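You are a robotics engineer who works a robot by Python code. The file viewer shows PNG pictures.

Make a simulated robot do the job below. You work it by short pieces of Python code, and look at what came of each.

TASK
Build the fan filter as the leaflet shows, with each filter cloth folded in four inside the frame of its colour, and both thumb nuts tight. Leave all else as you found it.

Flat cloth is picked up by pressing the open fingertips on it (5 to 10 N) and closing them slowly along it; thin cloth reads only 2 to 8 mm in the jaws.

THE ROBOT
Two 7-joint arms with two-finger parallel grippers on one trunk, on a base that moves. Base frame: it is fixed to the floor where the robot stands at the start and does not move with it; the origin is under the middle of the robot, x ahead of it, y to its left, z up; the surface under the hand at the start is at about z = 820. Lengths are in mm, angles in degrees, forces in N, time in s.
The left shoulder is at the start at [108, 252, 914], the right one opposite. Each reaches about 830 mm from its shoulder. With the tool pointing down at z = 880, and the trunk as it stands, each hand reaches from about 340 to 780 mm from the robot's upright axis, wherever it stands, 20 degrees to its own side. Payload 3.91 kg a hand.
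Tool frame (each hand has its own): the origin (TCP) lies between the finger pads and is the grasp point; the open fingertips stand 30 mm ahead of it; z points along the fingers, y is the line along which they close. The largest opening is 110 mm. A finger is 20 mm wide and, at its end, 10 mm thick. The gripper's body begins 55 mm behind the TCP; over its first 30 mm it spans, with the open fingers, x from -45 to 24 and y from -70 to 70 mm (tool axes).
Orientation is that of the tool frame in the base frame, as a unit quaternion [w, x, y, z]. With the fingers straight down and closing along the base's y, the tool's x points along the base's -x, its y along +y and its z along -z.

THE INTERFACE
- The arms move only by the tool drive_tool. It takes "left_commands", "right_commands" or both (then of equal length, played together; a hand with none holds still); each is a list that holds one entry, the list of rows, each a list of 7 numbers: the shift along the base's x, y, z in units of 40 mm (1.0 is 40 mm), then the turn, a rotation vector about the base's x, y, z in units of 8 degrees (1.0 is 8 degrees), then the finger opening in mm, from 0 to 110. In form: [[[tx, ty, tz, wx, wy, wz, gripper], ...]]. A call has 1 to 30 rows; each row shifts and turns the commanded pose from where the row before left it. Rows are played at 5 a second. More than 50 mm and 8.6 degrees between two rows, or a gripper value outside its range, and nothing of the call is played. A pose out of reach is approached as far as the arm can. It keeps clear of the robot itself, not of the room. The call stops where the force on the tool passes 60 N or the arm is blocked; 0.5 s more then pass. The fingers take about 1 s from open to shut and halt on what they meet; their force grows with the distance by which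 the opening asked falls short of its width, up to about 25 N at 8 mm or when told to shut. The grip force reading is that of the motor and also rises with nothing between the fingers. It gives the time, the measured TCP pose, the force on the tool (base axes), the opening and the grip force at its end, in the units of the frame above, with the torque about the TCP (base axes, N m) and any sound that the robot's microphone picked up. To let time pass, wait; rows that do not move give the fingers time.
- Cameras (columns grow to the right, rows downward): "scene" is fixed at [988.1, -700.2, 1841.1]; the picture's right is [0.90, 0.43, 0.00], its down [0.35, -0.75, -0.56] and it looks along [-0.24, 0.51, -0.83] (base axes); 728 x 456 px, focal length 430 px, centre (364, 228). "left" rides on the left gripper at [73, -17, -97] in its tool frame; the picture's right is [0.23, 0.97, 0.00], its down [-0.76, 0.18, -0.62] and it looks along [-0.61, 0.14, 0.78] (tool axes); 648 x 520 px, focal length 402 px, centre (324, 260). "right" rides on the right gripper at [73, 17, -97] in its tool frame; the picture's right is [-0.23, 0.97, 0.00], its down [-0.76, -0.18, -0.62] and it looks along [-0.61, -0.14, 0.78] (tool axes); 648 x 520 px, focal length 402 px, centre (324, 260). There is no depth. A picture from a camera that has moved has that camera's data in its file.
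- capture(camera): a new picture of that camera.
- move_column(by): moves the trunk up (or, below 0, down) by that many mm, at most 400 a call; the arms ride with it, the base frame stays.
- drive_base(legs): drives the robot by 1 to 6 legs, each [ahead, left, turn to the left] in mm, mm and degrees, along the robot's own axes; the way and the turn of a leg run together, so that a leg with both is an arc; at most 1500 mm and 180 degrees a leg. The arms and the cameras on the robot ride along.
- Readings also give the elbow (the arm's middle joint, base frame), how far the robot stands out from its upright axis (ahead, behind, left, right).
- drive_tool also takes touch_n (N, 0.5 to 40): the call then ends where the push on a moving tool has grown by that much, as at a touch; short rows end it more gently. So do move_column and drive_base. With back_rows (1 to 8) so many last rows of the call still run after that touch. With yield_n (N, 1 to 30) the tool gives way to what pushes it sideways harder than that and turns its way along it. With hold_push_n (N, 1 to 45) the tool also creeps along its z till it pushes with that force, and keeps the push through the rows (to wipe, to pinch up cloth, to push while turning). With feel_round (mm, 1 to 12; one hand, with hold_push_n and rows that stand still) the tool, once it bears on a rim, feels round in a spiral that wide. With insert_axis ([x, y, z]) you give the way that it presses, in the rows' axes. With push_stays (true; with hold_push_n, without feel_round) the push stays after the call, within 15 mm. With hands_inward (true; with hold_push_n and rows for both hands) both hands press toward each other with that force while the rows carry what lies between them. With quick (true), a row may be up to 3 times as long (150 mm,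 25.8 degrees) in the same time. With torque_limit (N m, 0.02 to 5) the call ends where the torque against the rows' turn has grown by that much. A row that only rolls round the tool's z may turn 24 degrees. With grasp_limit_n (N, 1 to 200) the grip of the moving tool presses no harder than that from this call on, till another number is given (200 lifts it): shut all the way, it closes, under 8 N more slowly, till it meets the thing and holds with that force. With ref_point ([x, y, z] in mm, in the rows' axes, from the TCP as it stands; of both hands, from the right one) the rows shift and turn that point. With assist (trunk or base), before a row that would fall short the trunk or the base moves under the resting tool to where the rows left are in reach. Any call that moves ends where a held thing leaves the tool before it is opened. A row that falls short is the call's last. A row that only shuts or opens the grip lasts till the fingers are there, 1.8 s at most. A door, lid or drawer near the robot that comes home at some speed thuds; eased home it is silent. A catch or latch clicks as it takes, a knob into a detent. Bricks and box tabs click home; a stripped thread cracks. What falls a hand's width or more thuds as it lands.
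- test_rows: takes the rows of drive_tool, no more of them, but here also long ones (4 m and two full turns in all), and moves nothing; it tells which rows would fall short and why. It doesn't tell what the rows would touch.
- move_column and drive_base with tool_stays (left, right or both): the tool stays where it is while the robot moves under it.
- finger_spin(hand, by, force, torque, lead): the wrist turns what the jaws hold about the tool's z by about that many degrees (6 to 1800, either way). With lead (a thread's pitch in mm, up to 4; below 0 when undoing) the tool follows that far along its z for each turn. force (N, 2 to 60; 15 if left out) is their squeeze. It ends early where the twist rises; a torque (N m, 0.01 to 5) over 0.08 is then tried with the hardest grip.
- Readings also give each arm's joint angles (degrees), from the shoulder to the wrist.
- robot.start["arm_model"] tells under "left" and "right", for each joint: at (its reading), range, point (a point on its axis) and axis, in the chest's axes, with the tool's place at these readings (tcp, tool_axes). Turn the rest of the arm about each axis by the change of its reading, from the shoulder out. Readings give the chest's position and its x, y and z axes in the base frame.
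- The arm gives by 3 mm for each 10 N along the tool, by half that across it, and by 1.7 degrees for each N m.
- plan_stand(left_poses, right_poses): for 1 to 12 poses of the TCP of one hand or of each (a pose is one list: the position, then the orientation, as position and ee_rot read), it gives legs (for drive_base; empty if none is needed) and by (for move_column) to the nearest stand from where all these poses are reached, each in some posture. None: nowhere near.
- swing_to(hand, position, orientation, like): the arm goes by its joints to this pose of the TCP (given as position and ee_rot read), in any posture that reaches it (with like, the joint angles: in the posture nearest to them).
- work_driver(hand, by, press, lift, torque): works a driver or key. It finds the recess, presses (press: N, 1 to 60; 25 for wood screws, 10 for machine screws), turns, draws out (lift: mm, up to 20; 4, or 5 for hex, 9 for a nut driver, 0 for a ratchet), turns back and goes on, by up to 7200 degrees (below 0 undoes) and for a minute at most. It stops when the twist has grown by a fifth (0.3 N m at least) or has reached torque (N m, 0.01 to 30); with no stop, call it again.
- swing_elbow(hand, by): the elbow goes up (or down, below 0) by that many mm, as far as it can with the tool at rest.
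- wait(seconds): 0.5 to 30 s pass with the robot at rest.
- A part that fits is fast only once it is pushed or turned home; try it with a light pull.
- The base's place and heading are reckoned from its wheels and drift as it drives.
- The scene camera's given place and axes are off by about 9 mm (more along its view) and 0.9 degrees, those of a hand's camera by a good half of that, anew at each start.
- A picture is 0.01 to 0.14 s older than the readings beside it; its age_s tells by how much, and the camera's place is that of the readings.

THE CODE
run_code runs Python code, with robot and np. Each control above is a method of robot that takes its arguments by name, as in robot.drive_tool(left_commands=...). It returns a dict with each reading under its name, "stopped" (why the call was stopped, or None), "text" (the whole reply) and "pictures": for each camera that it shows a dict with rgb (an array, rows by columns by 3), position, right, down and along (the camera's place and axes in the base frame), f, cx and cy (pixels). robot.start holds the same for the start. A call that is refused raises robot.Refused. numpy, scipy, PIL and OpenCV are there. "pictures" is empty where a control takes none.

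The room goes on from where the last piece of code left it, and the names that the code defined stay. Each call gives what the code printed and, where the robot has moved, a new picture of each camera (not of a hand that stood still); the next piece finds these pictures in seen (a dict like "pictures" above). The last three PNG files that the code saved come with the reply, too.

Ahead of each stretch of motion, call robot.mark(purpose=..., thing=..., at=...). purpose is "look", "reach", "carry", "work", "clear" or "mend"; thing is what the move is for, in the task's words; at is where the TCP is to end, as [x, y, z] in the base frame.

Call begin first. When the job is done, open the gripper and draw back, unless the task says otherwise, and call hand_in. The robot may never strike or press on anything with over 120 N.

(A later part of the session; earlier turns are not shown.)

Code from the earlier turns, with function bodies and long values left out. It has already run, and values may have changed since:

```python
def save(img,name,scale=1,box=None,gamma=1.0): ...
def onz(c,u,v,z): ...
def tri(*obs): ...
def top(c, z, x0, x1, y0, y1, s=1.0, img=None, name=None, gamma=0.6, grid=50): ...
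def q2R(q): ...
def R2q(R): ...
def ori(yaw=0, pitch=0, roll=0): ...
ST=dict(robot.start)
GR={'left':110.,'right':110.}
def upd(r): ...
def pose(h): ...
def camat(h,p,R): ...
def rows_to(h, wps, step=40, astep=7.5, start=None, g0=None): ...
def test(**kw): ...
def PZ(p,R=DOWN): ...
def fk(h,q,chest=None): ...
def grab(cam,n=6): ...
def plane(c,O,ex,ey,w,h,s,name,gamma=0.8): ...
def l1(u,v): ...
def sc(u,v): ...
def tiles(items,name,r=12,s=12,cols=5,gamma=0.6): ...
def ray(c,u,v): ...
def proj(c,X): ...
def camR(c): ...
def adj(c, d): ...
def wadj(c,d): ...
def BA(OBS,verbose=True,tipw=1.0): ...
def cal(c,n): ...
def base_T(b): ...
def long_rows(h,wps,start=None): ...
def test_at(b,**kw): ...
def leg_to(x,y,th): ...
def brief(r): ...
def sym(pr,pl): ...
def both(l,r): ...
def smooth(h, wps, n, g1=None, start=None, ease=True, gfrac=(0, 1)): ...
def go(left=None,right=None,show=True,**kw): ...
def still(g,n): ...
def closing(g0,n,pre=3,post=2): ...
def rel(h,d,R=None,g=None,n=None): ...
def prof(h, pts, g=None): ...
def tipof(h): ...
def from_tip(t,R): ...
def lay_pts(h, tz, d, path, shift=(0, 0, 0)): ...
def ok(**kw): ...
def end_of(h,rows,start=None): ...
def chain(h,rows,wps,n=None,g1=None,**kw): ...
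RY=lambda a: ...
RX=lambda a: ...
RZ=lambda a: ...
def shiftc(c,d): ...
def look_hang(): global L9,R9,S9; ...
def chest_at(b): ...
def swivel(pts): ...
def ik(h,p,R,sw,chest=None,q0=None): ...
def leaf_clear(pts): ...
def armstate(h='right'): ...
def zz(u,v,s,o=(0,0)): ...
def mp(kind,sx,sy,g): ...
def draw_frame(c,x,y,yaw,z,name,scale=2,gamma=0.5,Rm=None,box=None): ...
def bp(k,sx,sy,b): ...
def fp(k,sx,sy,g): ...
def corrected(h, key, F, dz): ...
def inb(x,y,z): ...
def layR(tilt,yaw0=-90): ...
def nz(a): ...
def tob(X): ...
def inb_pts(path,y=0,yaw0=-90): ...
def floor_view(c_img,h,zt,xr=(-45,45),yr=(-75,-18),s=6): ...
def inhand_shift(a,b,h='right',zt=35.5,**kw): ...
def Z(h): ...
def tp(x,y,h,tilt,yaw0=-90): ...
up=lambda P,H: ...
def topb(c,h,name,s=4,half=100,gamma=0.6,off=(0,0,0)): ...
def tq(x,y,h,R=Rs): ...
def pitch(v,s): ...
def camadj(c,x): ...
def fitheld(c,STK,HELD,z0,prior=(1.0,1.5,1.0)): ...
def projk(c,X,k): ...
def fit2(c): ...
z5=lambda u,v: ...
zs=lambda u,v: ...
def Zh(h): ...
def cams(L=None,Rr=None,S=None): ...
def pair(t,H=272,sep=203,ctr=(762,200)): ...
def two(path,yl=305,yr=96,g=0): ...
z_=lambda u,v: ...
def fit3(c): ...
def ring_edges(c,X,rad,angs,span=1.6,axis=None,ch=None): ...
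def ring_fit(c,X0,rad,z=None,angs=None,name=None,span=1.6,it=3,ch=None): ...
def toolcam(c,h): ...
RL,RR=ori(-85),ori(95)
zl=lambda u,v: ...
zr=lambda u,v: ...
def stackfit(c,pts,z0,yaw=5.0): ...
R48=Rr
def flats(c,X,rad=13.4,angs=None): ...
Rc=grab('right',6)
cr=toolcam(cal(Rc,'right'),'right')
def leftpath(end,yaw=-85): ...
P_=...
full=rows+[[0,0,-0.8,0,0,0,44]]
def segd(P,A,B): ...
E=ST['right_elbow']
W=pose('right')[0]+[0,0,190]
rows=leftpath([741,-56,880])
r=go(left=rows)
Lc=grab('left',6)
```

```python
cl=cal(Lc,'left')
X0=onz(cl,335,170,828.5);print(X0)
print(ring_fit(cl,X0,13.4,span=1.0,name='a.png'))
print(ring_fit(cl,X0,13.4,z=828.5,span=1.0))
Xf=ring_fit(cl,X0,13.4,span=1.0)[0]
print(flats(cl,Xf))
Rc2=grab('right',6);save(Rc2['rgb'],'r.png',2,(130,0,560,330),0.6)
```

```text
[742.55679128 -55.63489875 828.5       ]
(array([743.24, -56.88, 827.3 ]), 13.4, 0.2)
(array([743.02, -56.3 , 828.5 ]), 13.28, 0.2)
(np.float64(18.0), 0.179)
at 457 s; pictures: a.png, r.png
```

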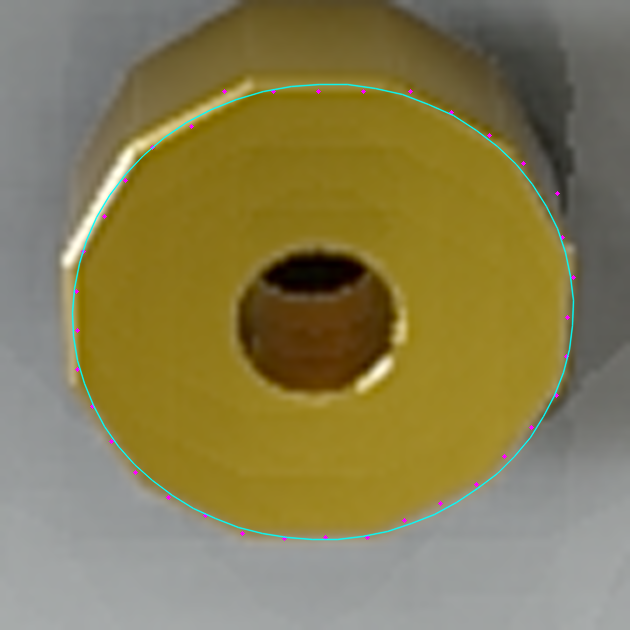

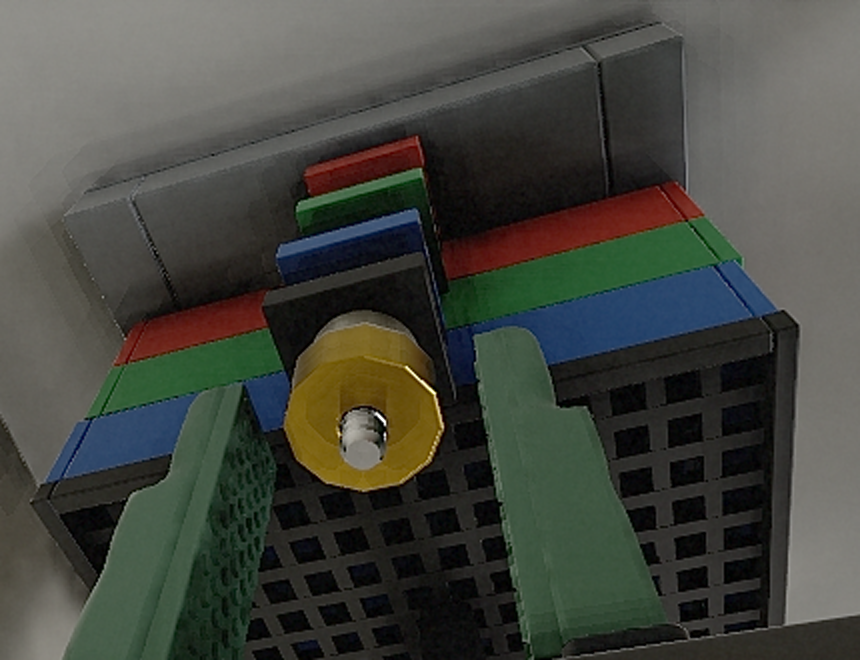

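```python
RN=ori(-72)
robot.mark(purpose='reach',thing='second thumb nut',at=[742,-56.5,850.3])
p,R=pose('left');T=np.array([742,-56.5,850.3])
rows=prof('left',[(p+(T-p)*.3,ori(-80),42),(p+(T-p)*.65,ori(-75),40),(p+(T-p)*.9,RN,38),(T,RN,38),(T,RN,38),(T,RN,0),(T,RN,0)])
r=go(left=rows)
Lc=grab('left',6);ct=toolcam(cal(Lc,'left'),'left')
u,v=proj(ct,np.array([0,-1,-22.]))
print(ring_fit(ct,[0,-1,-22],13.4,span=1.2,name='a.png'))
print(ring_fit(ct,[0,-1,-22],4.3,z=-22,span=1.5,name='b.png'))
```

```text
t 458.5 stopped: None
left [742.0, -55.7, 851.3] ypr [-72.2   0.3  -0.1] F [-0.1, 0.5, -0.3] T [-0.08, -0.01, 0.0] w 26.3 25.0 el [673.8, 242.9, 1088.0] q [82, -2, -93, 79, 67, -83, 10]
right [959.6, 1.5, 991.7] ypr [92.8  0.5 -0.3] F [-0.2, 0.4, -0.2] T [-0.06, -0.03, 0.0] w 40.1 0.1 el [698.1, -159.9, 1224.9] q [108, -6, -112, 33, 110, -80, -56]
['left_mean force: [0.04, 0.26, -0.31]', 'right_mean force: [-0.19, 0.21, -0.51]', "left joints allow a turn about the tool's z of: [180.0, -180.0]"]
(array([ -0.18,  -1.18, -22.36]), 13.4, 0.17)
(array([ -0.29,  -0.98, -22.  ]), 4.15, 0.04)
at 459 s; pictures: scene, left, a.png, b.png
```

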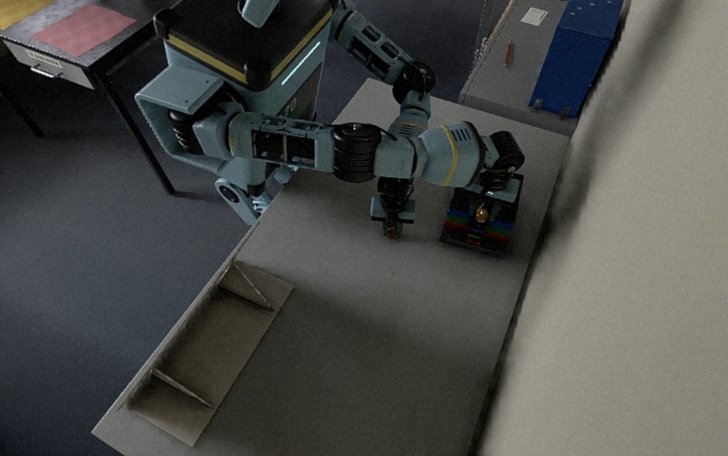

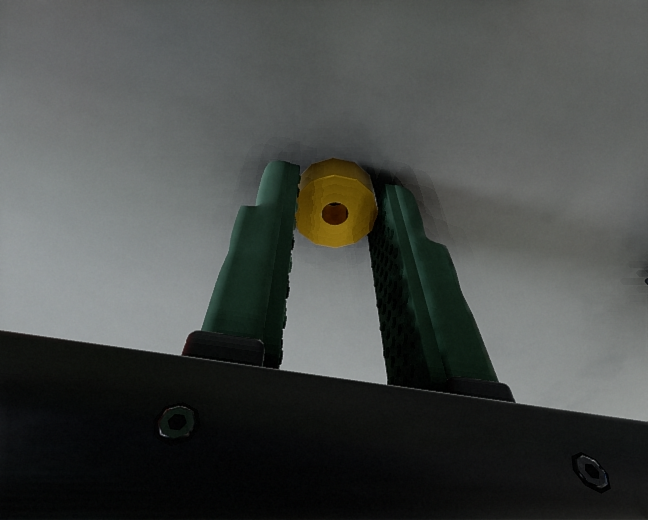

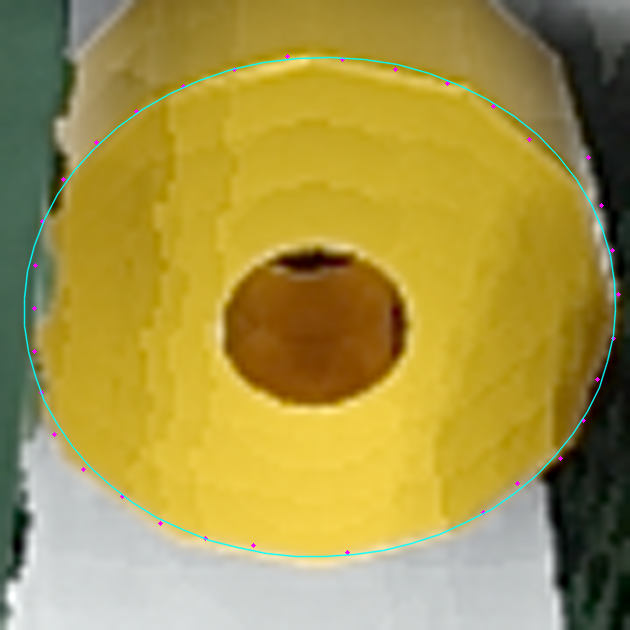

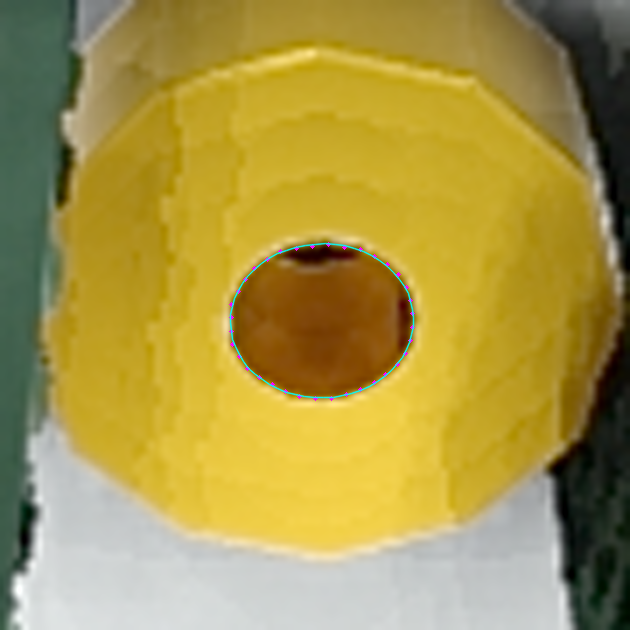

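```python
NL=np.array([-0.29,0.98,22.2])
p,R=pose('left')
rows=prof('left',[(p+[0,0,8],R,0),(p+[0,4,24],R,0)])
rows=chain('left',rows,[(p+[0,40,50],R),([735,110,920],ori(-78)),([780,185,1025],RL),([932,180,1012],RL)],None,0)
P_=p.copy()
for x in rows:
    P_=P_+np.array(x[:3])*40;print(P_.round(0),end=' ')
n=len(rows)
rr=still(40,n-6)+still(32,2)+still(0,4)
assert ok(left=rows,right=rr)
robot.mark(purpose='carry',thing='second thumb nut',at=[938.8,197.5,985])
r=go(left=rows,right=rr)
Lc=grab('left',6);save(Lc['rgb'],'l.png',2,(110,0,560,330),0.7)
```

```text
[742. -56. 859.] [742. -52. 875.] [742. -34. 885.] [742.  -1. 899.] [745.  32. 913.] [751.  64. 929.] [762.  94. 946.] [777. 121. 964.] [798. 144. 981.] [825. 162. 996.] [ 857.  173. 1007.] [ 892.  179. 1012.] [ 919.  180. 1013.] [ 932.  180. 1012.] t 461.7 stopped: None
left [932.8, 179.7, 1012.3] ypr [-84.6  -0.2   0. ] F [-0.1, 0.1, -0.3] T [-0.01, -0.02, 0.01] w 26.1 24.5 el [691.9, 371.8, 1192.0] q [100, 21, -82, 65, 82, -93, -40]
right [960.1, 1.7, 991.4] ypr [92.8  0.5 -0.5] F [1.4, 0.8, -0.2] T [-0.09, -0.1, 0.05] w 26.3 24.5 el [698.0, -161.0, 1225.0] q [108, -6, -111, 34, 110, -79, -56]
["left joints allow a turn about the tool's z of: [130.0, -210.0]", "right joints allow a turn about the tool's z of: [230.0, -110.0]"]
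at 462 s; pictures: scene, right, left, l.png
```

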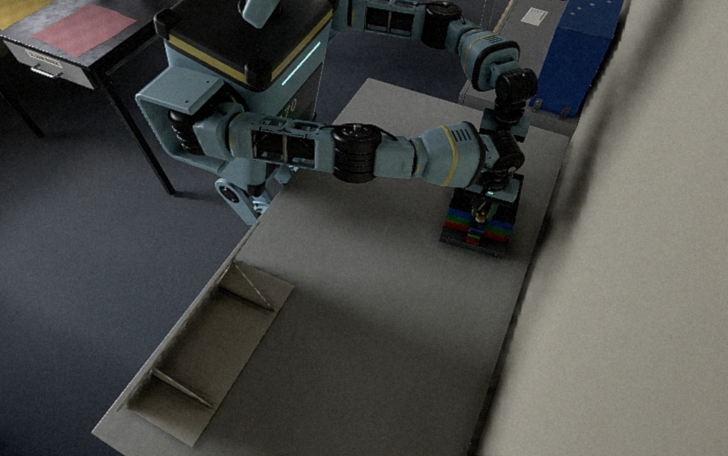

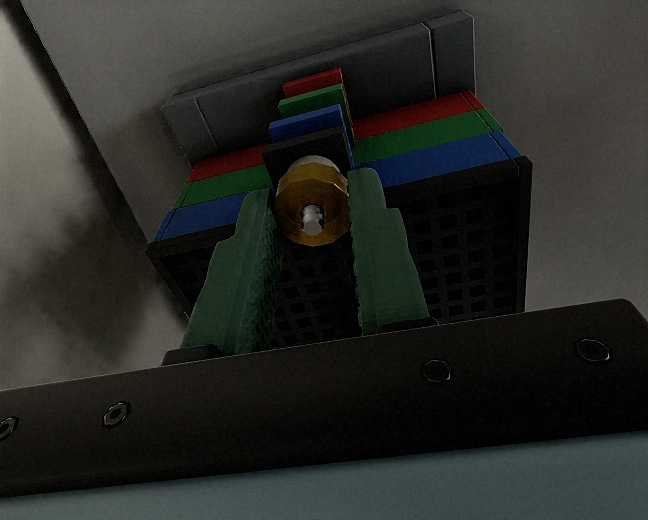

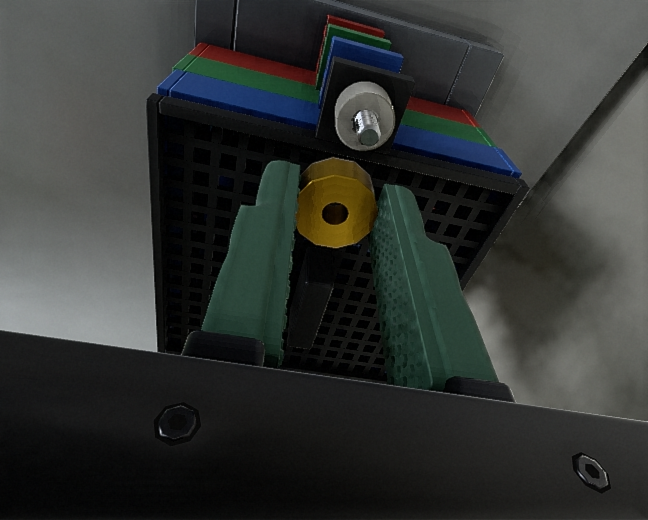

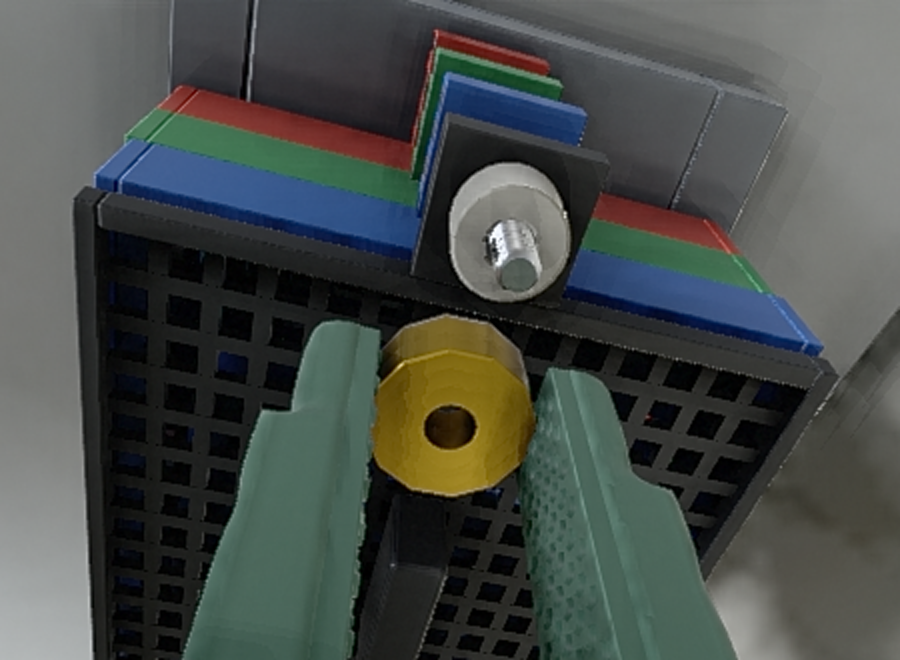

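```python
cl=cal(Lc,'left');ct=toolcam(cl,'left')
print('nut',ring_fit(ct,[-.3,-1,-22.2],4.15,z=-22.2,span=1.2))
ut,vt=110+518/2-.25,274/2-.25
for z in(964,966,968): print(z,onz(cl,ut,vt,z).round(2))
print('tip',ring_fit(cl,onz(cl,ut,vt,966),3.0,z=966,span=.8,name='a.png'))
print('spacer top',ring_fit(cl,[938.8,198.2,948.5],11,z=948.5,span=1.2,name='b.png'))
print('spacer top',ring_fit(cl,[938.8,198.2,948.5],11,span=1.2))
```

```text
nut (array([ -0.28,  -1.12, -22.2 ]), 4.03, 0.03)
964 [940.65 197.09 964.  ]
966 [940.18 197.81 966.  ]
968 [939.71 198.53 968.  ]
tip (array([939.99, 197.54, 966.  ]), 3.23, 0.17)
spacer top (array([938.92, 198.78, 948.5 ]), 11.73, 0.33)
spacer top (array([937.02, 201.77, 958.15]), 11.0, 0.3)
at 462 s; pictures: a.png, b.png
```

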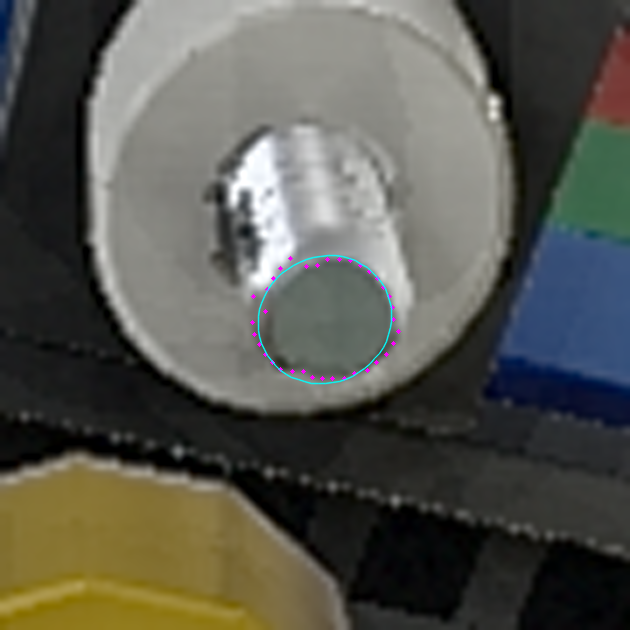

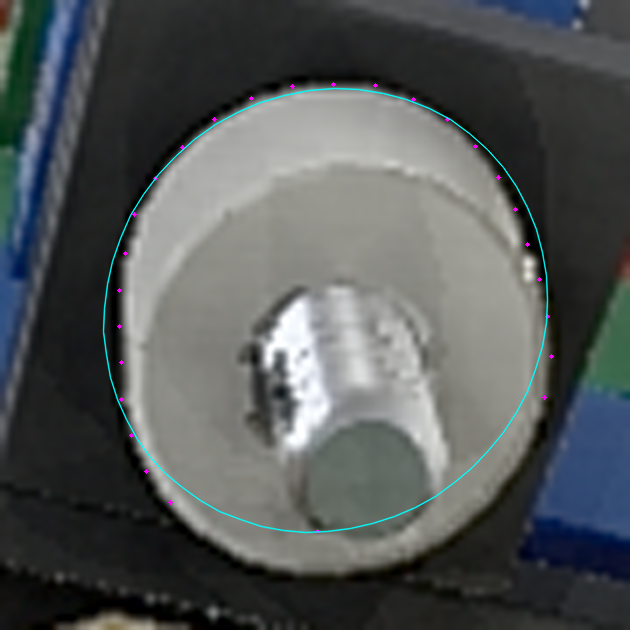

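```python
robot.mark(purpose='carry',thing='second thumb nut',at=[938.5,198.2,985])
p,R=pose('left');T=np.array([938.5,198.2,1002.5])
rows=prof('left',[(p+(T-p)*[.45,.45,.15],RL,0),(p+(T-p)*[.85,.85,.45],RL,0),(p+(T-p)*[1,1,.8],RL,0),(T,RL,0)])
r=go(left=rows)
p,R=pose('left');print('err',(p-T).round(1))
if np.linalg.norm((p-T)[:2])<1.6:
    r=go(left=still(0,3),hold_push_n=6,feel_round=2)
Lc=grab('left',6);save(Lc['rgb'],'l.png',3,(200,60,480,300),0.7)
```

```text
t 462.9 stopped: None
left [938.3, 197.9, 1003.0] ypr [-85.1  -0.2   0.2] F [0.6, 0.3, 1.4] T [0.02, -0.06, 0.01] w 26.1 25.1 el [688.9, 379.9, 1191.1] q [99, 22, -84, 64, 83, -91, -43]
right [960.1, 1.7, 991.4] ypr [92.8  0.5 -0.5] F [1.8, 0.9, -0.4] T [-0.09, -0.06, 0.03] w 26.3 25.7 el [698.1, -160.0, 1225.0] q [108, -6, -112, 33, 110, -79, -56]
["left joints allow a turn about the tool's z of: [120.0, -230.0]"]
err [-0.2 -0.3  0.5]
t 466.2 stopped: stopped in row 3 (left hand): it sank and bears again, or is held from two sides; the commanded pose is now the measured one
left [937.8, 199.0, 986.8] ypr [-85.1  -0.   -0.8] F [0.2, 0.7, 0.4] T [0.07, 0.01, 0.0] w 25.2 25.1 el [689.0, 377.1, 1181.9] q [98, 22, -83, 63, 82, -90, -44]
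right [960.1, 1.7, 991.4] ypr [92.8  0.5 -0.5] F [-0.2, -0.6, 0.5] T [-0.04, -0.17, 0.04] w 26.3 24.8 el [697.8, -159.9, 1224.0] q [108, -6, -111, 33, 110, -80, -56]
['left_mean force: [-0.53, 0.92, 2.3]', 'right_mean force: [2.57, 0.81, -0.17]', "left joints allow a turn about the tool's z of: [120.0, -220.0]", 'the left tool went since the first touch: [-0.3, 1.2, -16.3]', 'stopped in row 3 (left hand): it sank and bears again, or is held from two sides; the commanded pose is now the measured one']
at 466 s; pictures: scene, left, l.png
```

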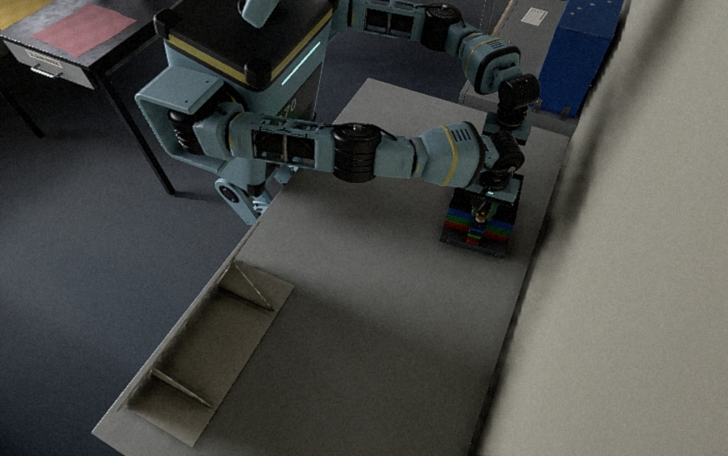

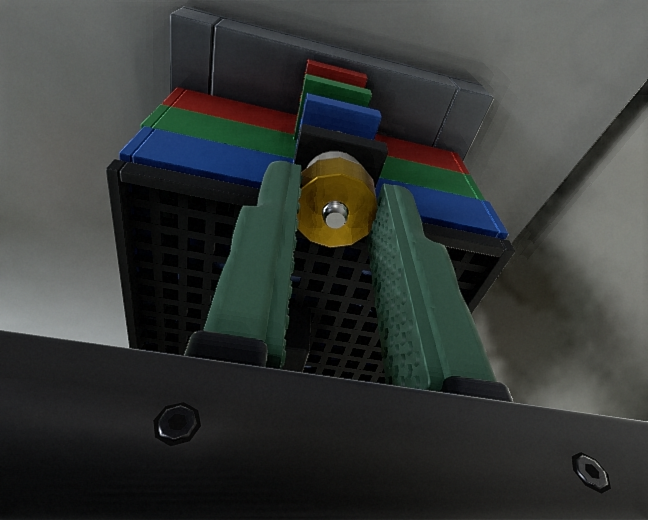

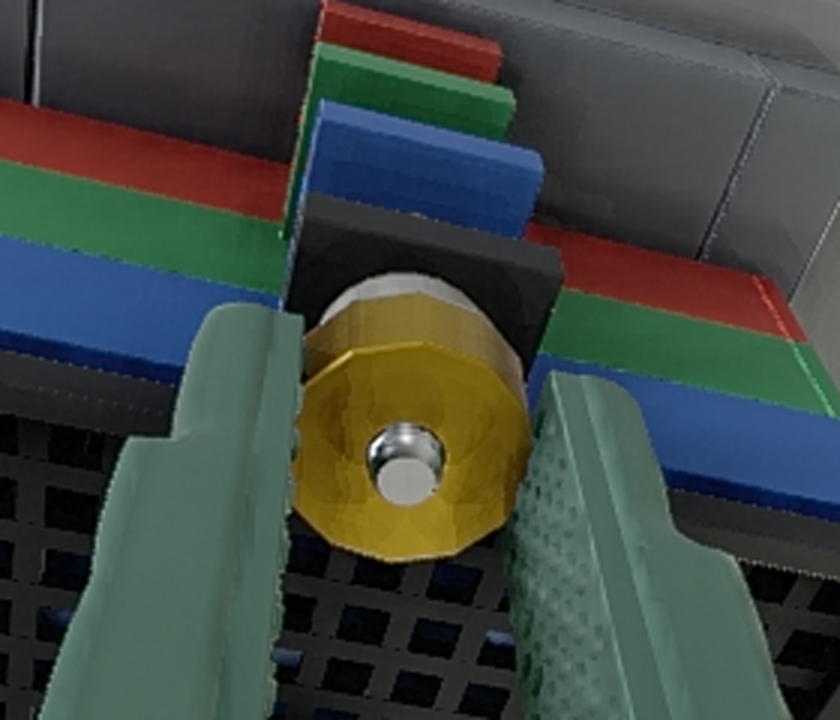

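```python
robot.mark(purpose='work',thing='left thumb nut',at=[938,198.8,982])
r=upd(robot.finger_spin(hand='left',by=1600,lead=1.25,force=15,torque=0.5));brief(r)
GR['left']=ST['left_grip_width']
Lc=grab('left',6);save(Lc['rgb'],'l.png',2,(110,0,560,330),0.7)
Rc=grab('right',6);save(Rc['rgb'],'r.png',2,(110,0,560,330),0.6)
```

```text
t 514.5 stopped: it turns too hard, or the strokes slip, at about 0.33 N m
left [939.1, 199.6, 980.1] ypr [-84.2  -0.   -0.8] F [0.4, 0.0, 0.0] T [0.0, 0.05, 0.0] w 39.4 0.1 el [675.0, 334.8, 1094.0] q [79, 13, -43, 62, 46, -109, -53]
right [960.2, 1.7, 991.4] ypr [93.1  0.6 -0.4] F [0.9, 0.2, -0.1] T [0.03, 0.19, 0.17] w 25.7 25.0 el [697.9, -159.1, 1224.0] q [108, -6, -111, 33, 110, -80, -56]
['left_mean force: [0.52, 0.01, -0.14]', 'right_mean force: [0.0, 0.38, -0.09]', 'fingers rolled: 1068.0', 'strokes: 9', 'stopped: it turns too hard, or the strokes slip, at about 0.33 N m']
at 515 s; pictures: scene, left, l.png, r.png
```

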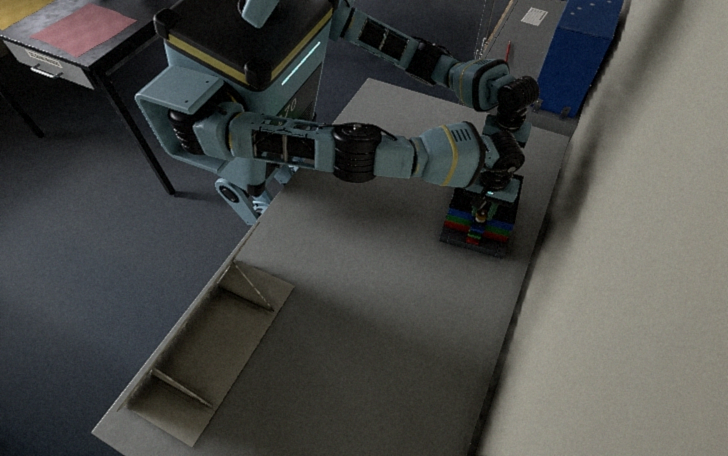

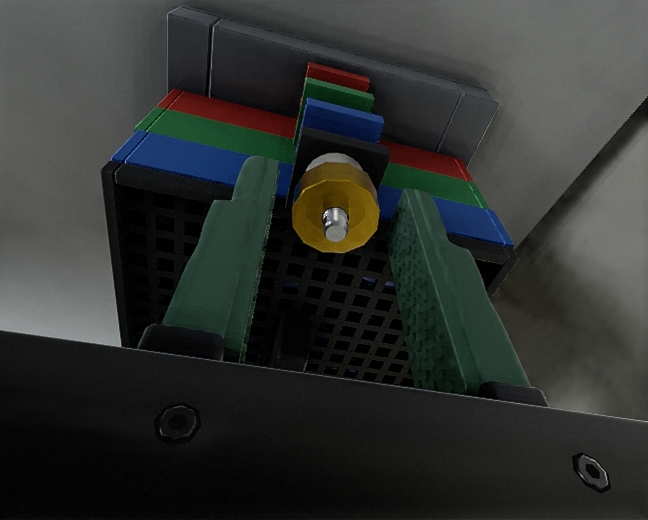

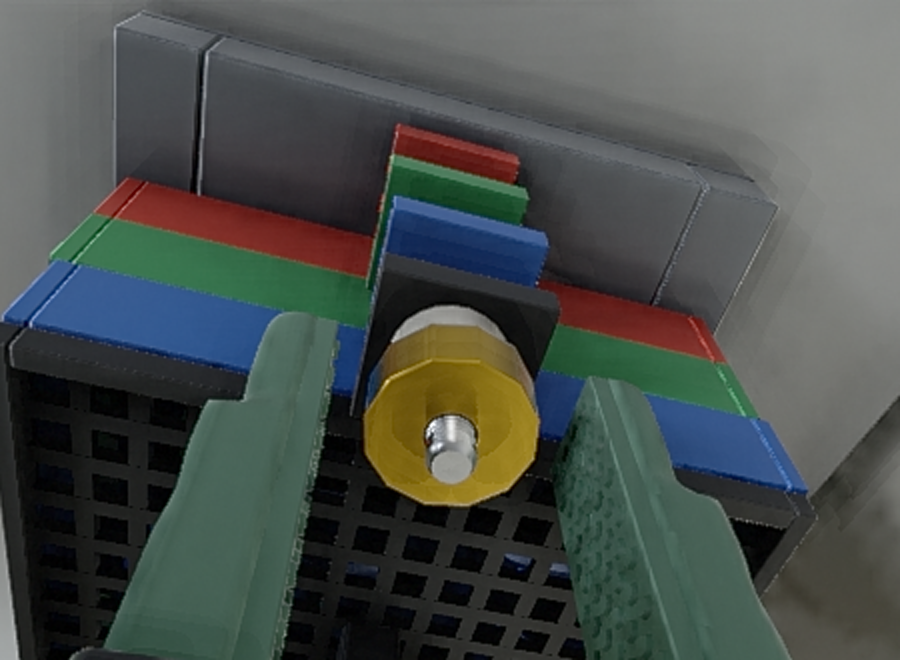

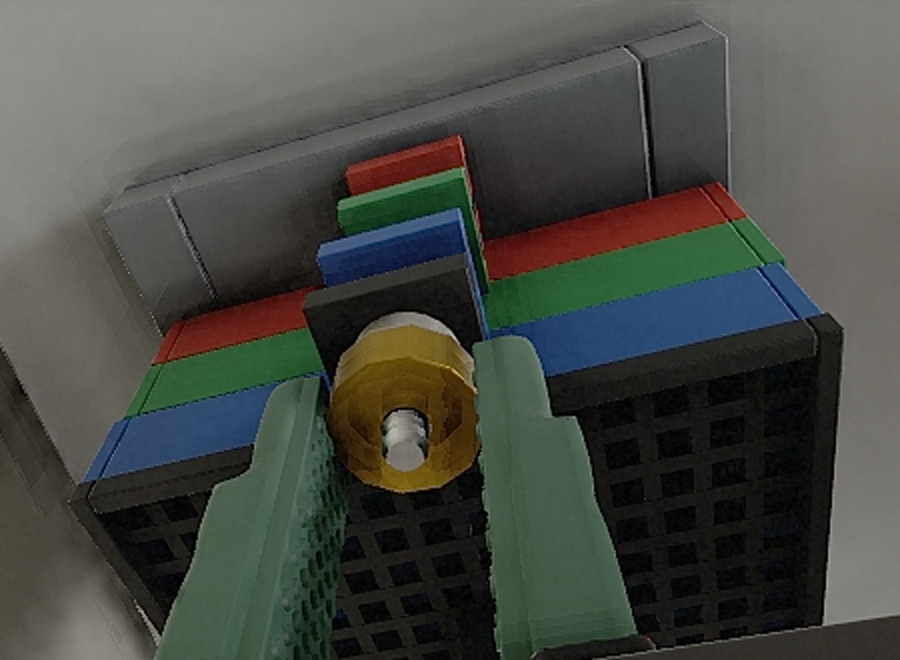

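```python
ctl=toolcam(cal(Lc,'left'),'left');ctr_=toolcam(cal(Rc,'right'),'right')
XL=ring_fit(ctl,onz(ctl,110+451/2,433/2,-19),13.4,span=1.0,name='a.png');print('L',XL)
XR=ring_fit(ctr_,onz(ctr_,110+405/2,425/2,-19),13.4,span=1.0,name='b.png');print('R',XR)
print('flats L (tool)',flats(ctl,XL[0]),' R',flats(ctr_,XR[0]))
def height_on_axis(c,X,u,v):
    zs=np.arange(-60,10,.05);d=[np.linalg.norm(proj(c,np.array([X[0],X[1],z]))-[u,v]) for z in zs];i=np.argmin(d);return round(zs[i]-X[2],2),round(d[i],2)
print('stud tip over nut top L',height_on_axis(ctl,XL[0],110+452/2-.25,466/2-.25),' R',height_on_axis(ctr_,XR[0],110+405/2-.25,455/2-.25))
p,R=pose('left');Xb=p+R.apply(XL[0]*[1,-1,-1]);print(Xb,flats(cal(Lc,'left'),Xb))
```

```text
L (array([  2.12,  -0.5 , -15.67]), 13.4, 0.15)
R (array([  2.75,  -0.58, -18.25]), 13.4, 0.13)
flats L (tool) (np.float64(11.2), 0.198)  R (np.float64(28.2), 0.191)
stud tip over nut top L (np.float64(7.37), np.float64(0.4))  R (np.float64(7.95), np.float64(0.76))
[939.16035625 201.74857341 964.42603147] (np.float64(17.6), 0.198)
at 515 s; pictures: a.png, b.png
```

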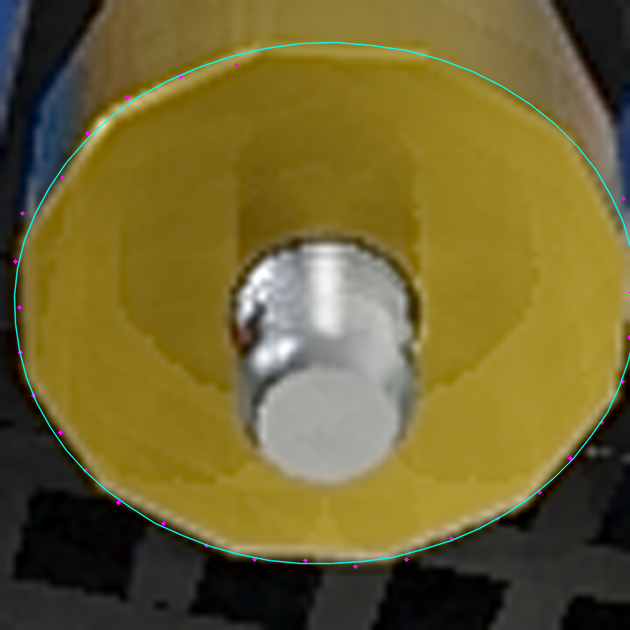

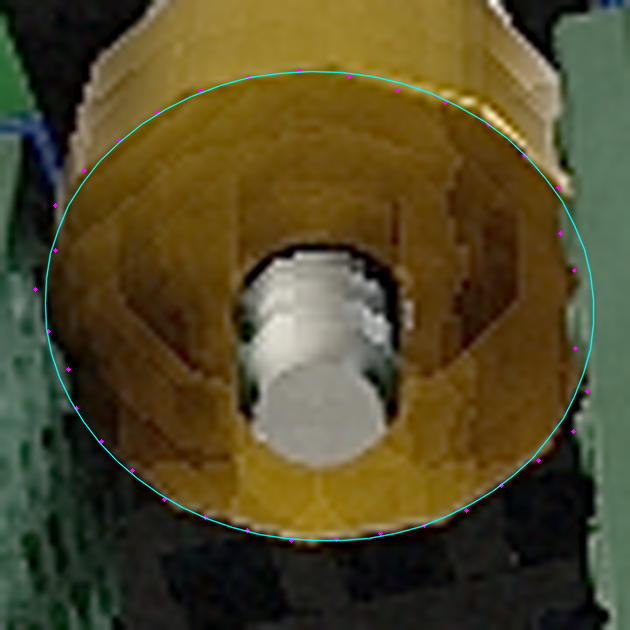

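```python
robot.mark(purpose='work',thing='right thumb nut',at=[960,1.7,991])
r=go(left=still(31,1)+still(0,2))
r=upd(robot.finger_spin(hand='right',by=120,lead=1.25,force=25,torque=0.5));brief(r)
GR['right']=ST['right_grip_width']
Lc=grab('left',6);save(Lc['rgb'],'l.png',2,(110,0,560,330),0.7)
Rc=grab('right',6);save(Rc['rgb'],'r.png',2,(110,0,560,330),0.6)
for h,c in(('left',Lc),('right',Rc)):
    ct=toolcam(cal(c,h),h);X=ring_fit(ct,(XL if h=='left' else XR)[0],13.4,span=1.5);X=ring_fit(ct,X[0],13.4,span=1.0)
    p,R=pose(h);Xb=p+R.apply(X[0]*[1,-1,-1]);print(h,X,Xb.round(1),'flats base',flats(cal(c,h),Xb))
```

```text
t 515.5 stopped: None
left [939.0, 199.5, 980.0] ypr [-84.2  -0.   -0.8] F [-0.1, 0.2, 0.3] T [-0.05, 0.04, -0.02] w 26.5 24.7 el [675.0, 334.8, 1094.0] q [79, 13, -43, 62, 46, -109, -53]
right [960.1, 1.7, 991.4] ypr [93.1  0.6 -0.4] F [0.6, 0.3, -0.4] T [-0.02, 0.1, 0.11] w 25.7 24.7 el [697.9, -159.1, 1224.0] q [108, -6, -111, 33, 110, -80, -56]
['left_mean force: [0.3, 0.02, 0.06]', 'right_mean force: [0.13, 0.32, -0.3]', "left joints allow a turn about the tool's z of: [120.0, -230.0]"]
t 520.7 stopped: None
left [939.0, 199.5, 980.0] ypr [-84.3  -0.   -0.6] F [0.5, -0.2, 0.3] T [-0.04, 0.19, -0.04] w 26.5 24.9 el [674.0, 335.0, 1095.2] q [79, 13, -43, 62, 46, -109, -53]
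right [960.5, -0.8, 991.1] ypr [-27.2   0.3   0.7] F [-1.1, 2.2, -0.6] T [-0.27, -0.18, 0.05] w 40.3 0.2 el [694.0, -162.0, 1175.0] q [95, -6, -68, 34, 65, -93, 63]
['left_mean force: [0.23, -0.51, 0.3]', 'right_mean force: [-0.9, 1.45, 0.49]', 'fingers rolled: 120.0', 'strokes: 2']
left (array([  1.11,  -0.71, -16.87]), 13.4, 0.18) [939.4 200.7 963.1] flats base (np.float64(17.9), 0.166)
right (array([  3.5 ,  -1.82, -17.01]), 13.4, 0.12) [958.4   2.6 974.1] flats base (np.float64(0.6), 0.178)
at 521 s; pictures: scene, right, left, l.png, r.png
```

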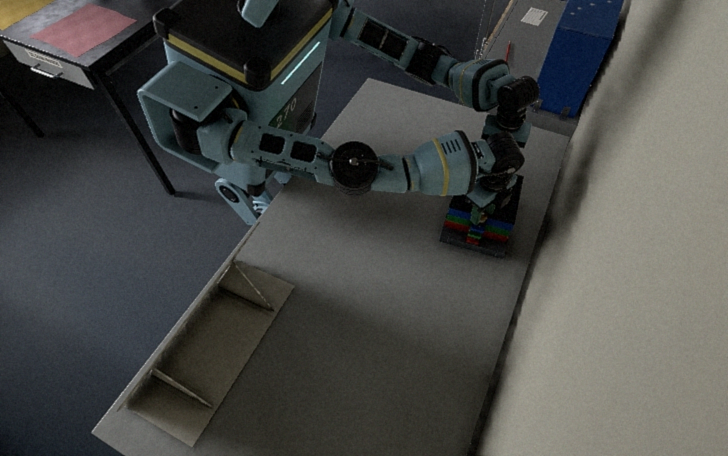

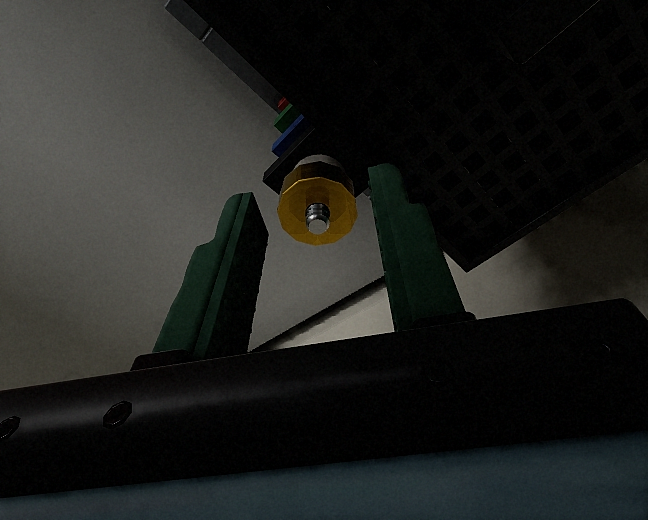

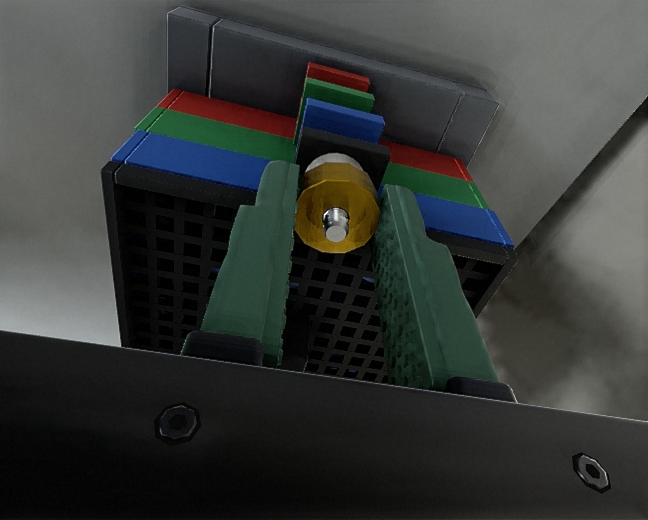

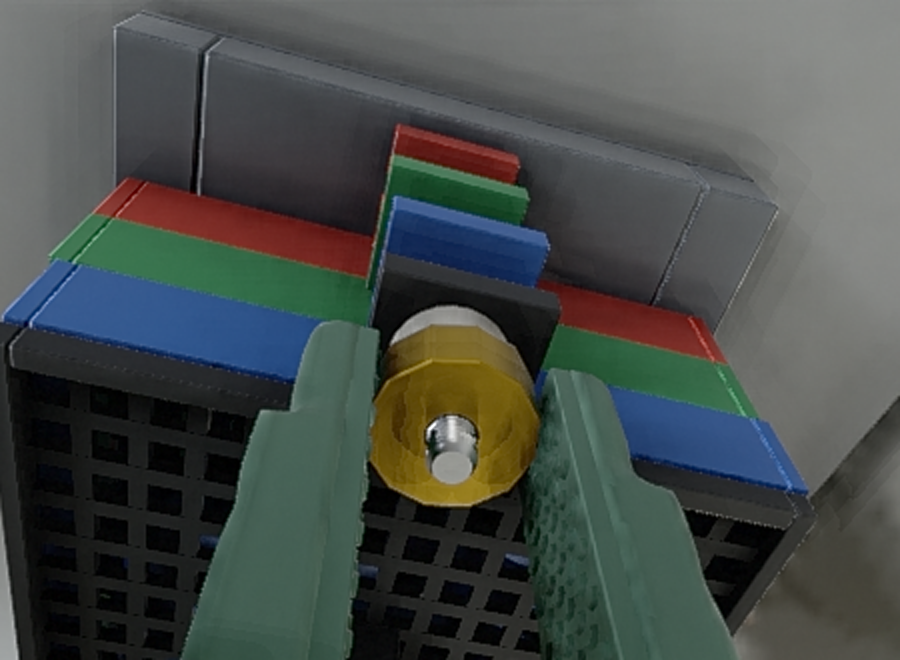

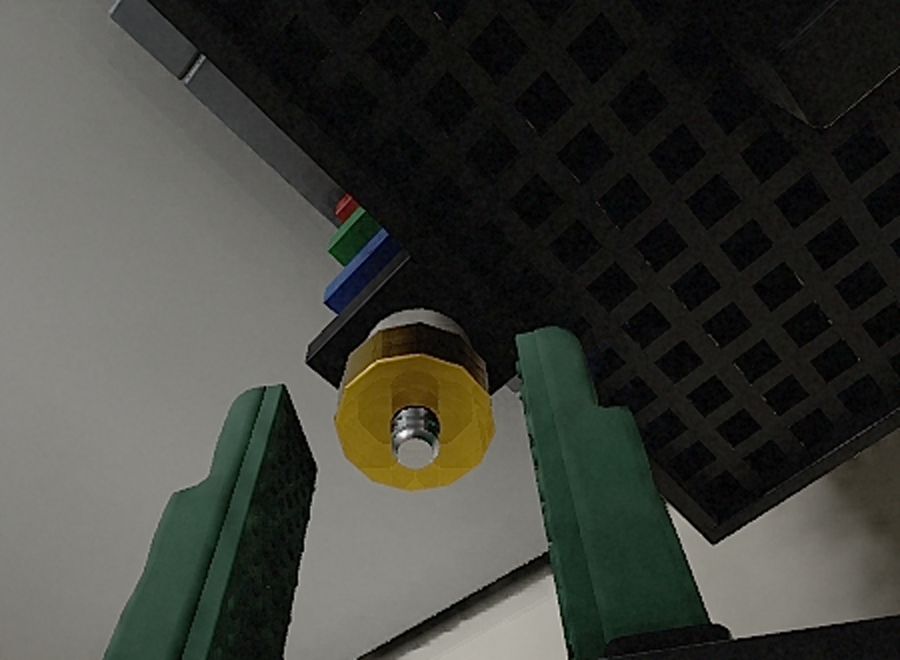

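```python
def protr(c,h,p,R,X0,name=None):
    c=cal(c,h);c2=dict(c);Q=RX(180)*R.inv();c2['position']=Q.apply(np.array(c['position'])-p)
    for k in('right','down','along'): c2[k]=Q.apply(c[k])
    X=ring_fit(c2,X0,13.4,span=1.5)[0];X=ring_fit(c2,X,13.4,span=.9)[0]
    # rectified about the nut's axis
    T=ring_fit(c2,X+[0,0,7.7],3.1,z=X[2]+7.7,span=.7,name=name)
    uv=proj(c2,T[0]);return X,T,height_on_axis(c2,X,*uv)
p,R=pose('right')
print(protr(Rc,'right',p,R,[3.5,-1.8,-17],'a.png'))
p0=np.array([958.8,1.8,991.9]);R0=q2R([0.001,0.292,0.956,0.004])
print(np.round(R48['position'],1),np.round(p0+R0.apply([73,17,-97]),1))
print(protr(R48,'right',p0,R0,[1.27,-.96,-17.3],'b.png'))
p,R=pose('left')
print(protr(Lc,'left',p,R,[2,-.5,-15.7],'c.png'))
```

```text
(array([  3.49,  -1.82, -17.02]), (array([ 2.97, -2.05, -9.32]), 3.08, 0.14), (np.float64(8.37), np.float64(1.11)))
[ 907.2   55.7 1088.7] [ 907.3   56.  1089.1]
(array([  1.14,  -0.95, -17.45]), (array([ 0.74, -1.1 , -9.75]), 3.08, 0.14), (np.float64(8.2), np.float64(0.77)))
(array([  1.1 ,  -0.7 , -16.87]), (array([ 1.3 , -0.64, -9.17]), 2.98, 0.05), (np.float64(7.42), np.float64(0.02)))
at 521 s; pictures: a.png, b.png, c.png
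```

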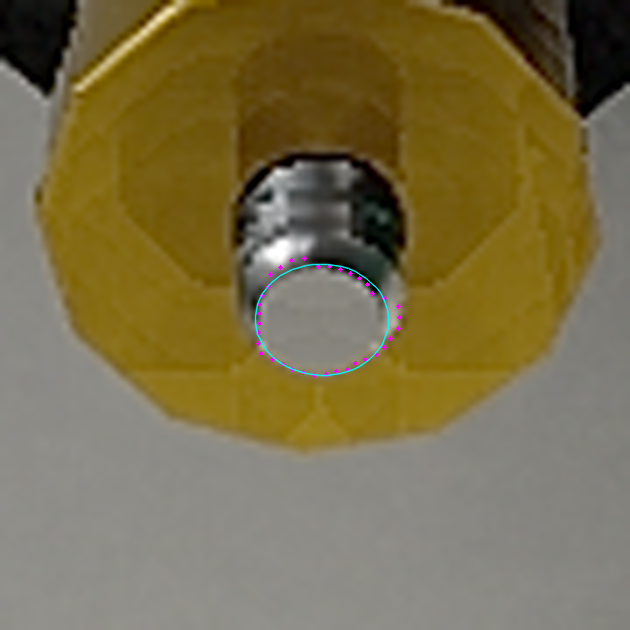

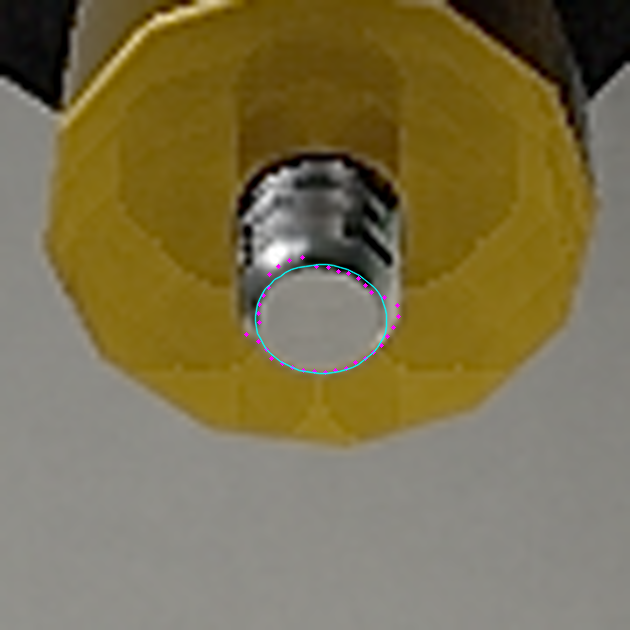

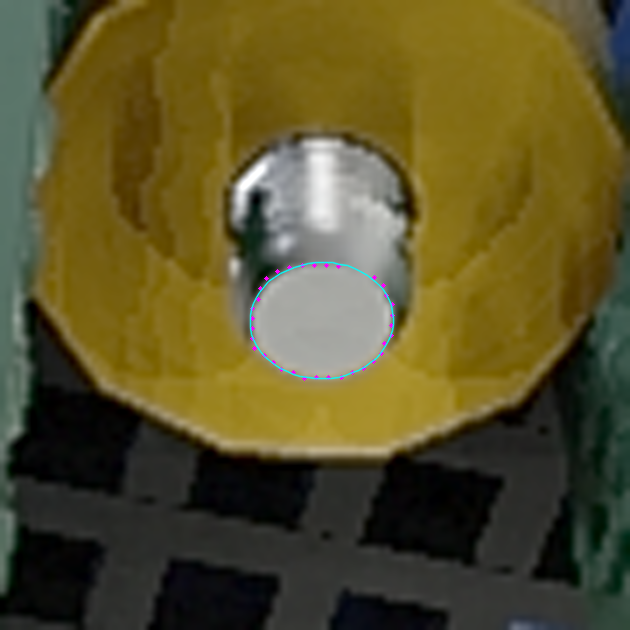

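```python
robot.mark(purpose='work',thing='right thumb nut',at=[959.5,1.2,990.8])
T=np.array([959.5,1.2,990.8]);R1=ori(-29.4)
r=go(right=prof('right',[(T,R1,32),(T,R1,0),(T,R1,0),(T,R1,0)]))
t0=r['right_ft_torque'][2];tl0=r['left_ft_torque'][2]
def nutstate(h):
    c=grab(h,5);ct=toolcam(cal(c,h),h);X=ring_fit(ct,[1,-.8,-17.5],13.4,span=2.0)[0];X=ring_fit(ct,X,13.4,span=1.0)[0]
    p,R=pose(h);Xb=p+R.apply(X*[1,-1,-1]);return X,Xb.round(1),flats(cal(c,h),Xb)
print(nutstate('right'))
rows=[[0,0,0,0,0,-2/8,0.0] for i in range(7)]
r=go(right=rows,torque_limit=0.45)
print('dT',r['right_ft_torque'][2]-t0,nutstate('right'))
```

```text
t 521.7 stopped: None
left [939.0, 199.5, 980.0] ypr [-84.3  -0.1  -0.7] F [-0.2, 1.1, 0.2] T [-0.09, 0.2, -0.09] w 26.5 25.1 el [674.0, 335.0, 1095.2] q [79, 13, -43, 62, 46, -109, -53]
right [960.4, 0.9, 990.6] ypr [-29.3  -0.2  -0.1] F [-0.1, 0.1, 0.0] T [-0.37, -0.19, -0.01] w 26.1 25.3 el [693.1, -152.0, 1177.9] q [96, -7, -68, 30, 65, -93, 64]
['left_mean force: [-0.52, 0.21, 0.41]', 'right_mean force: [-0.2, 0.69, 0.06]', "right joints allow a turn about the tool's z of: [110.0, -230.0]"]
(array([  1.92,  -0.36, -16.49]), array([958.8,   2.2, 974.1]), (np.float64(1.4), 0.181))
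t 523.4 stopped: stopped in row 6 (right hand): the torque grew by the amount asked; the commanded pose is now the measured one
left [939.0, 199.5, 980.0] ypr [-84.3  -0.   -0.6] F [0.7, 0.6, 0.0] T [-0.1, 0.13, -0.13] w 26.5 25.2 el [674.0, 335.0, 1095.2] q [79, 13, -43, 62, 46, -109, -53]
right [958.9, 1.7, 990.6] ypr [-38.2  -0.2  -0.1] F [-0.4, 0.9, 0.9] T [-0.03, -0.14, -0.1] w 25.4 25.1 el [692.8, -153.8, 1175.8] q [95, -7, -67, 31, 64, -94, 74]
["right joints allow a turn about the tool's z of: [100.0, -240.0]", 'stopped in row 6 (right hand): the torque grew by the amount asked; the commanded pose is now the measured one']
dT -0.09000000000000001 (array([  0.07,  -0.68, -16.76]), array([959.2,   2.3, 973.8]), (np.float64(0.4), 0.173))
at 523 s; pictures: scene, right
```

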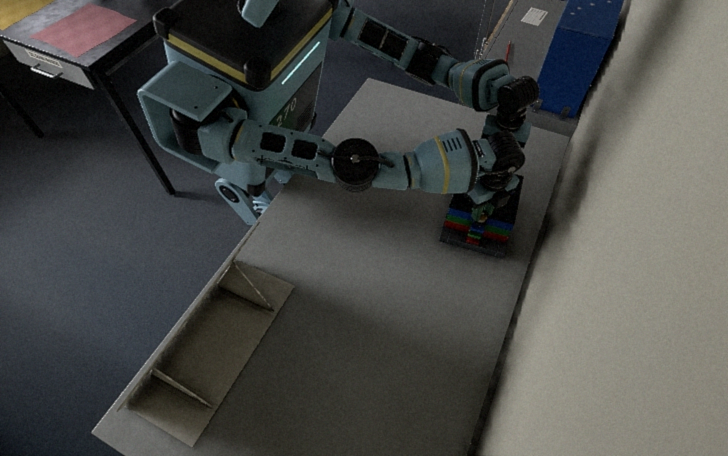

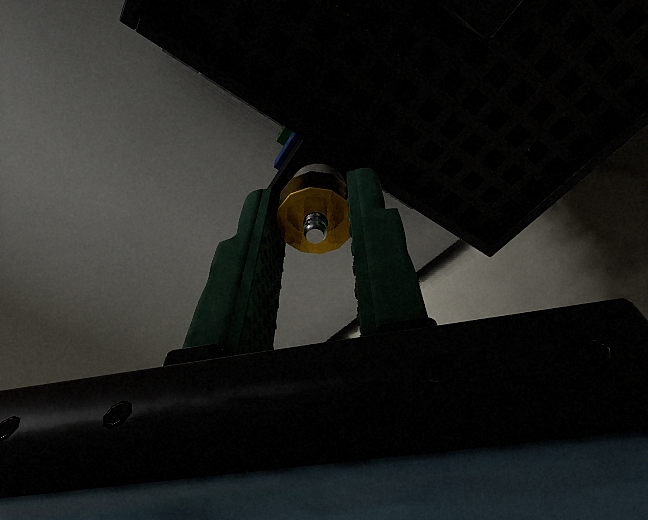

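```python
robot.mark(purpose='work',thing='left thumb nut',at=[939,199.5,980])
print(nutstate('left'))
t0=ST['left_ft_torque'][2]
rows=[[0,0,0,0,0,-2.5/8,0.0] for i in range(16)]
r=go(left=rows,torque_limit=0.45)
print('dT',r['left_ft_torque'][2]-t0,nutstate('left'))
Lc=grab('left',6);p,R=pose('left');print(protr(Lc,'left',p,R,[1,-.7,-16.8],'c.png'))
```

```text
(array([  1.08,  -0.8 , -16.85]), array([939.5, 200.6, 963.1]), (np.float64(17.8), 0.185))
t 526.6 stopped: stopped in row 9 (left hand): the torque grew by the amount asked; the commanded pose is now the measured one
left [939.1, 199.9, 979.9] ypr [-103.9   -0.2   -0.4] F [0.2, 0.1, 0.5] T [0.05, 0.07, -0.17] w 25.4 25.3 el [675.0, 340.0, 1100.0] q [80, 14, -46, 62, 49, -107, -72]
right [959.0, 1.6, 990.6] ypr [-37.9  -0.2  -0.1] F [-0.7, 0.3, -0.5] T [0.09, -0.3, 0.19] w 25.4 24.7 el [692.8, -153.8, 1175.8] q [95, -7, -67, 31, 64, -94, 73]
["left joints allow a turn about the tool's z of: [100.0, -250.0]", 'stopped in row 9 (left hand): the torque grew by the amount asked; the commanded pose is now the measured one']
dT -0.04000000000000001 (array([  1.1 ,  -1.35, -16.4 ]), array([940.6, 200.7, 963.5]), (np.float64(8.1), 0.184))
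(array([  1.1 ,  -1.36, -16.4 ]), (array([ 1.21, -1.17, -8.7 ]), 3.03, 0.12), (np.float64(7.5), np.float64(0.53)))
at 527 s; pictures: scene, left, c.png
```

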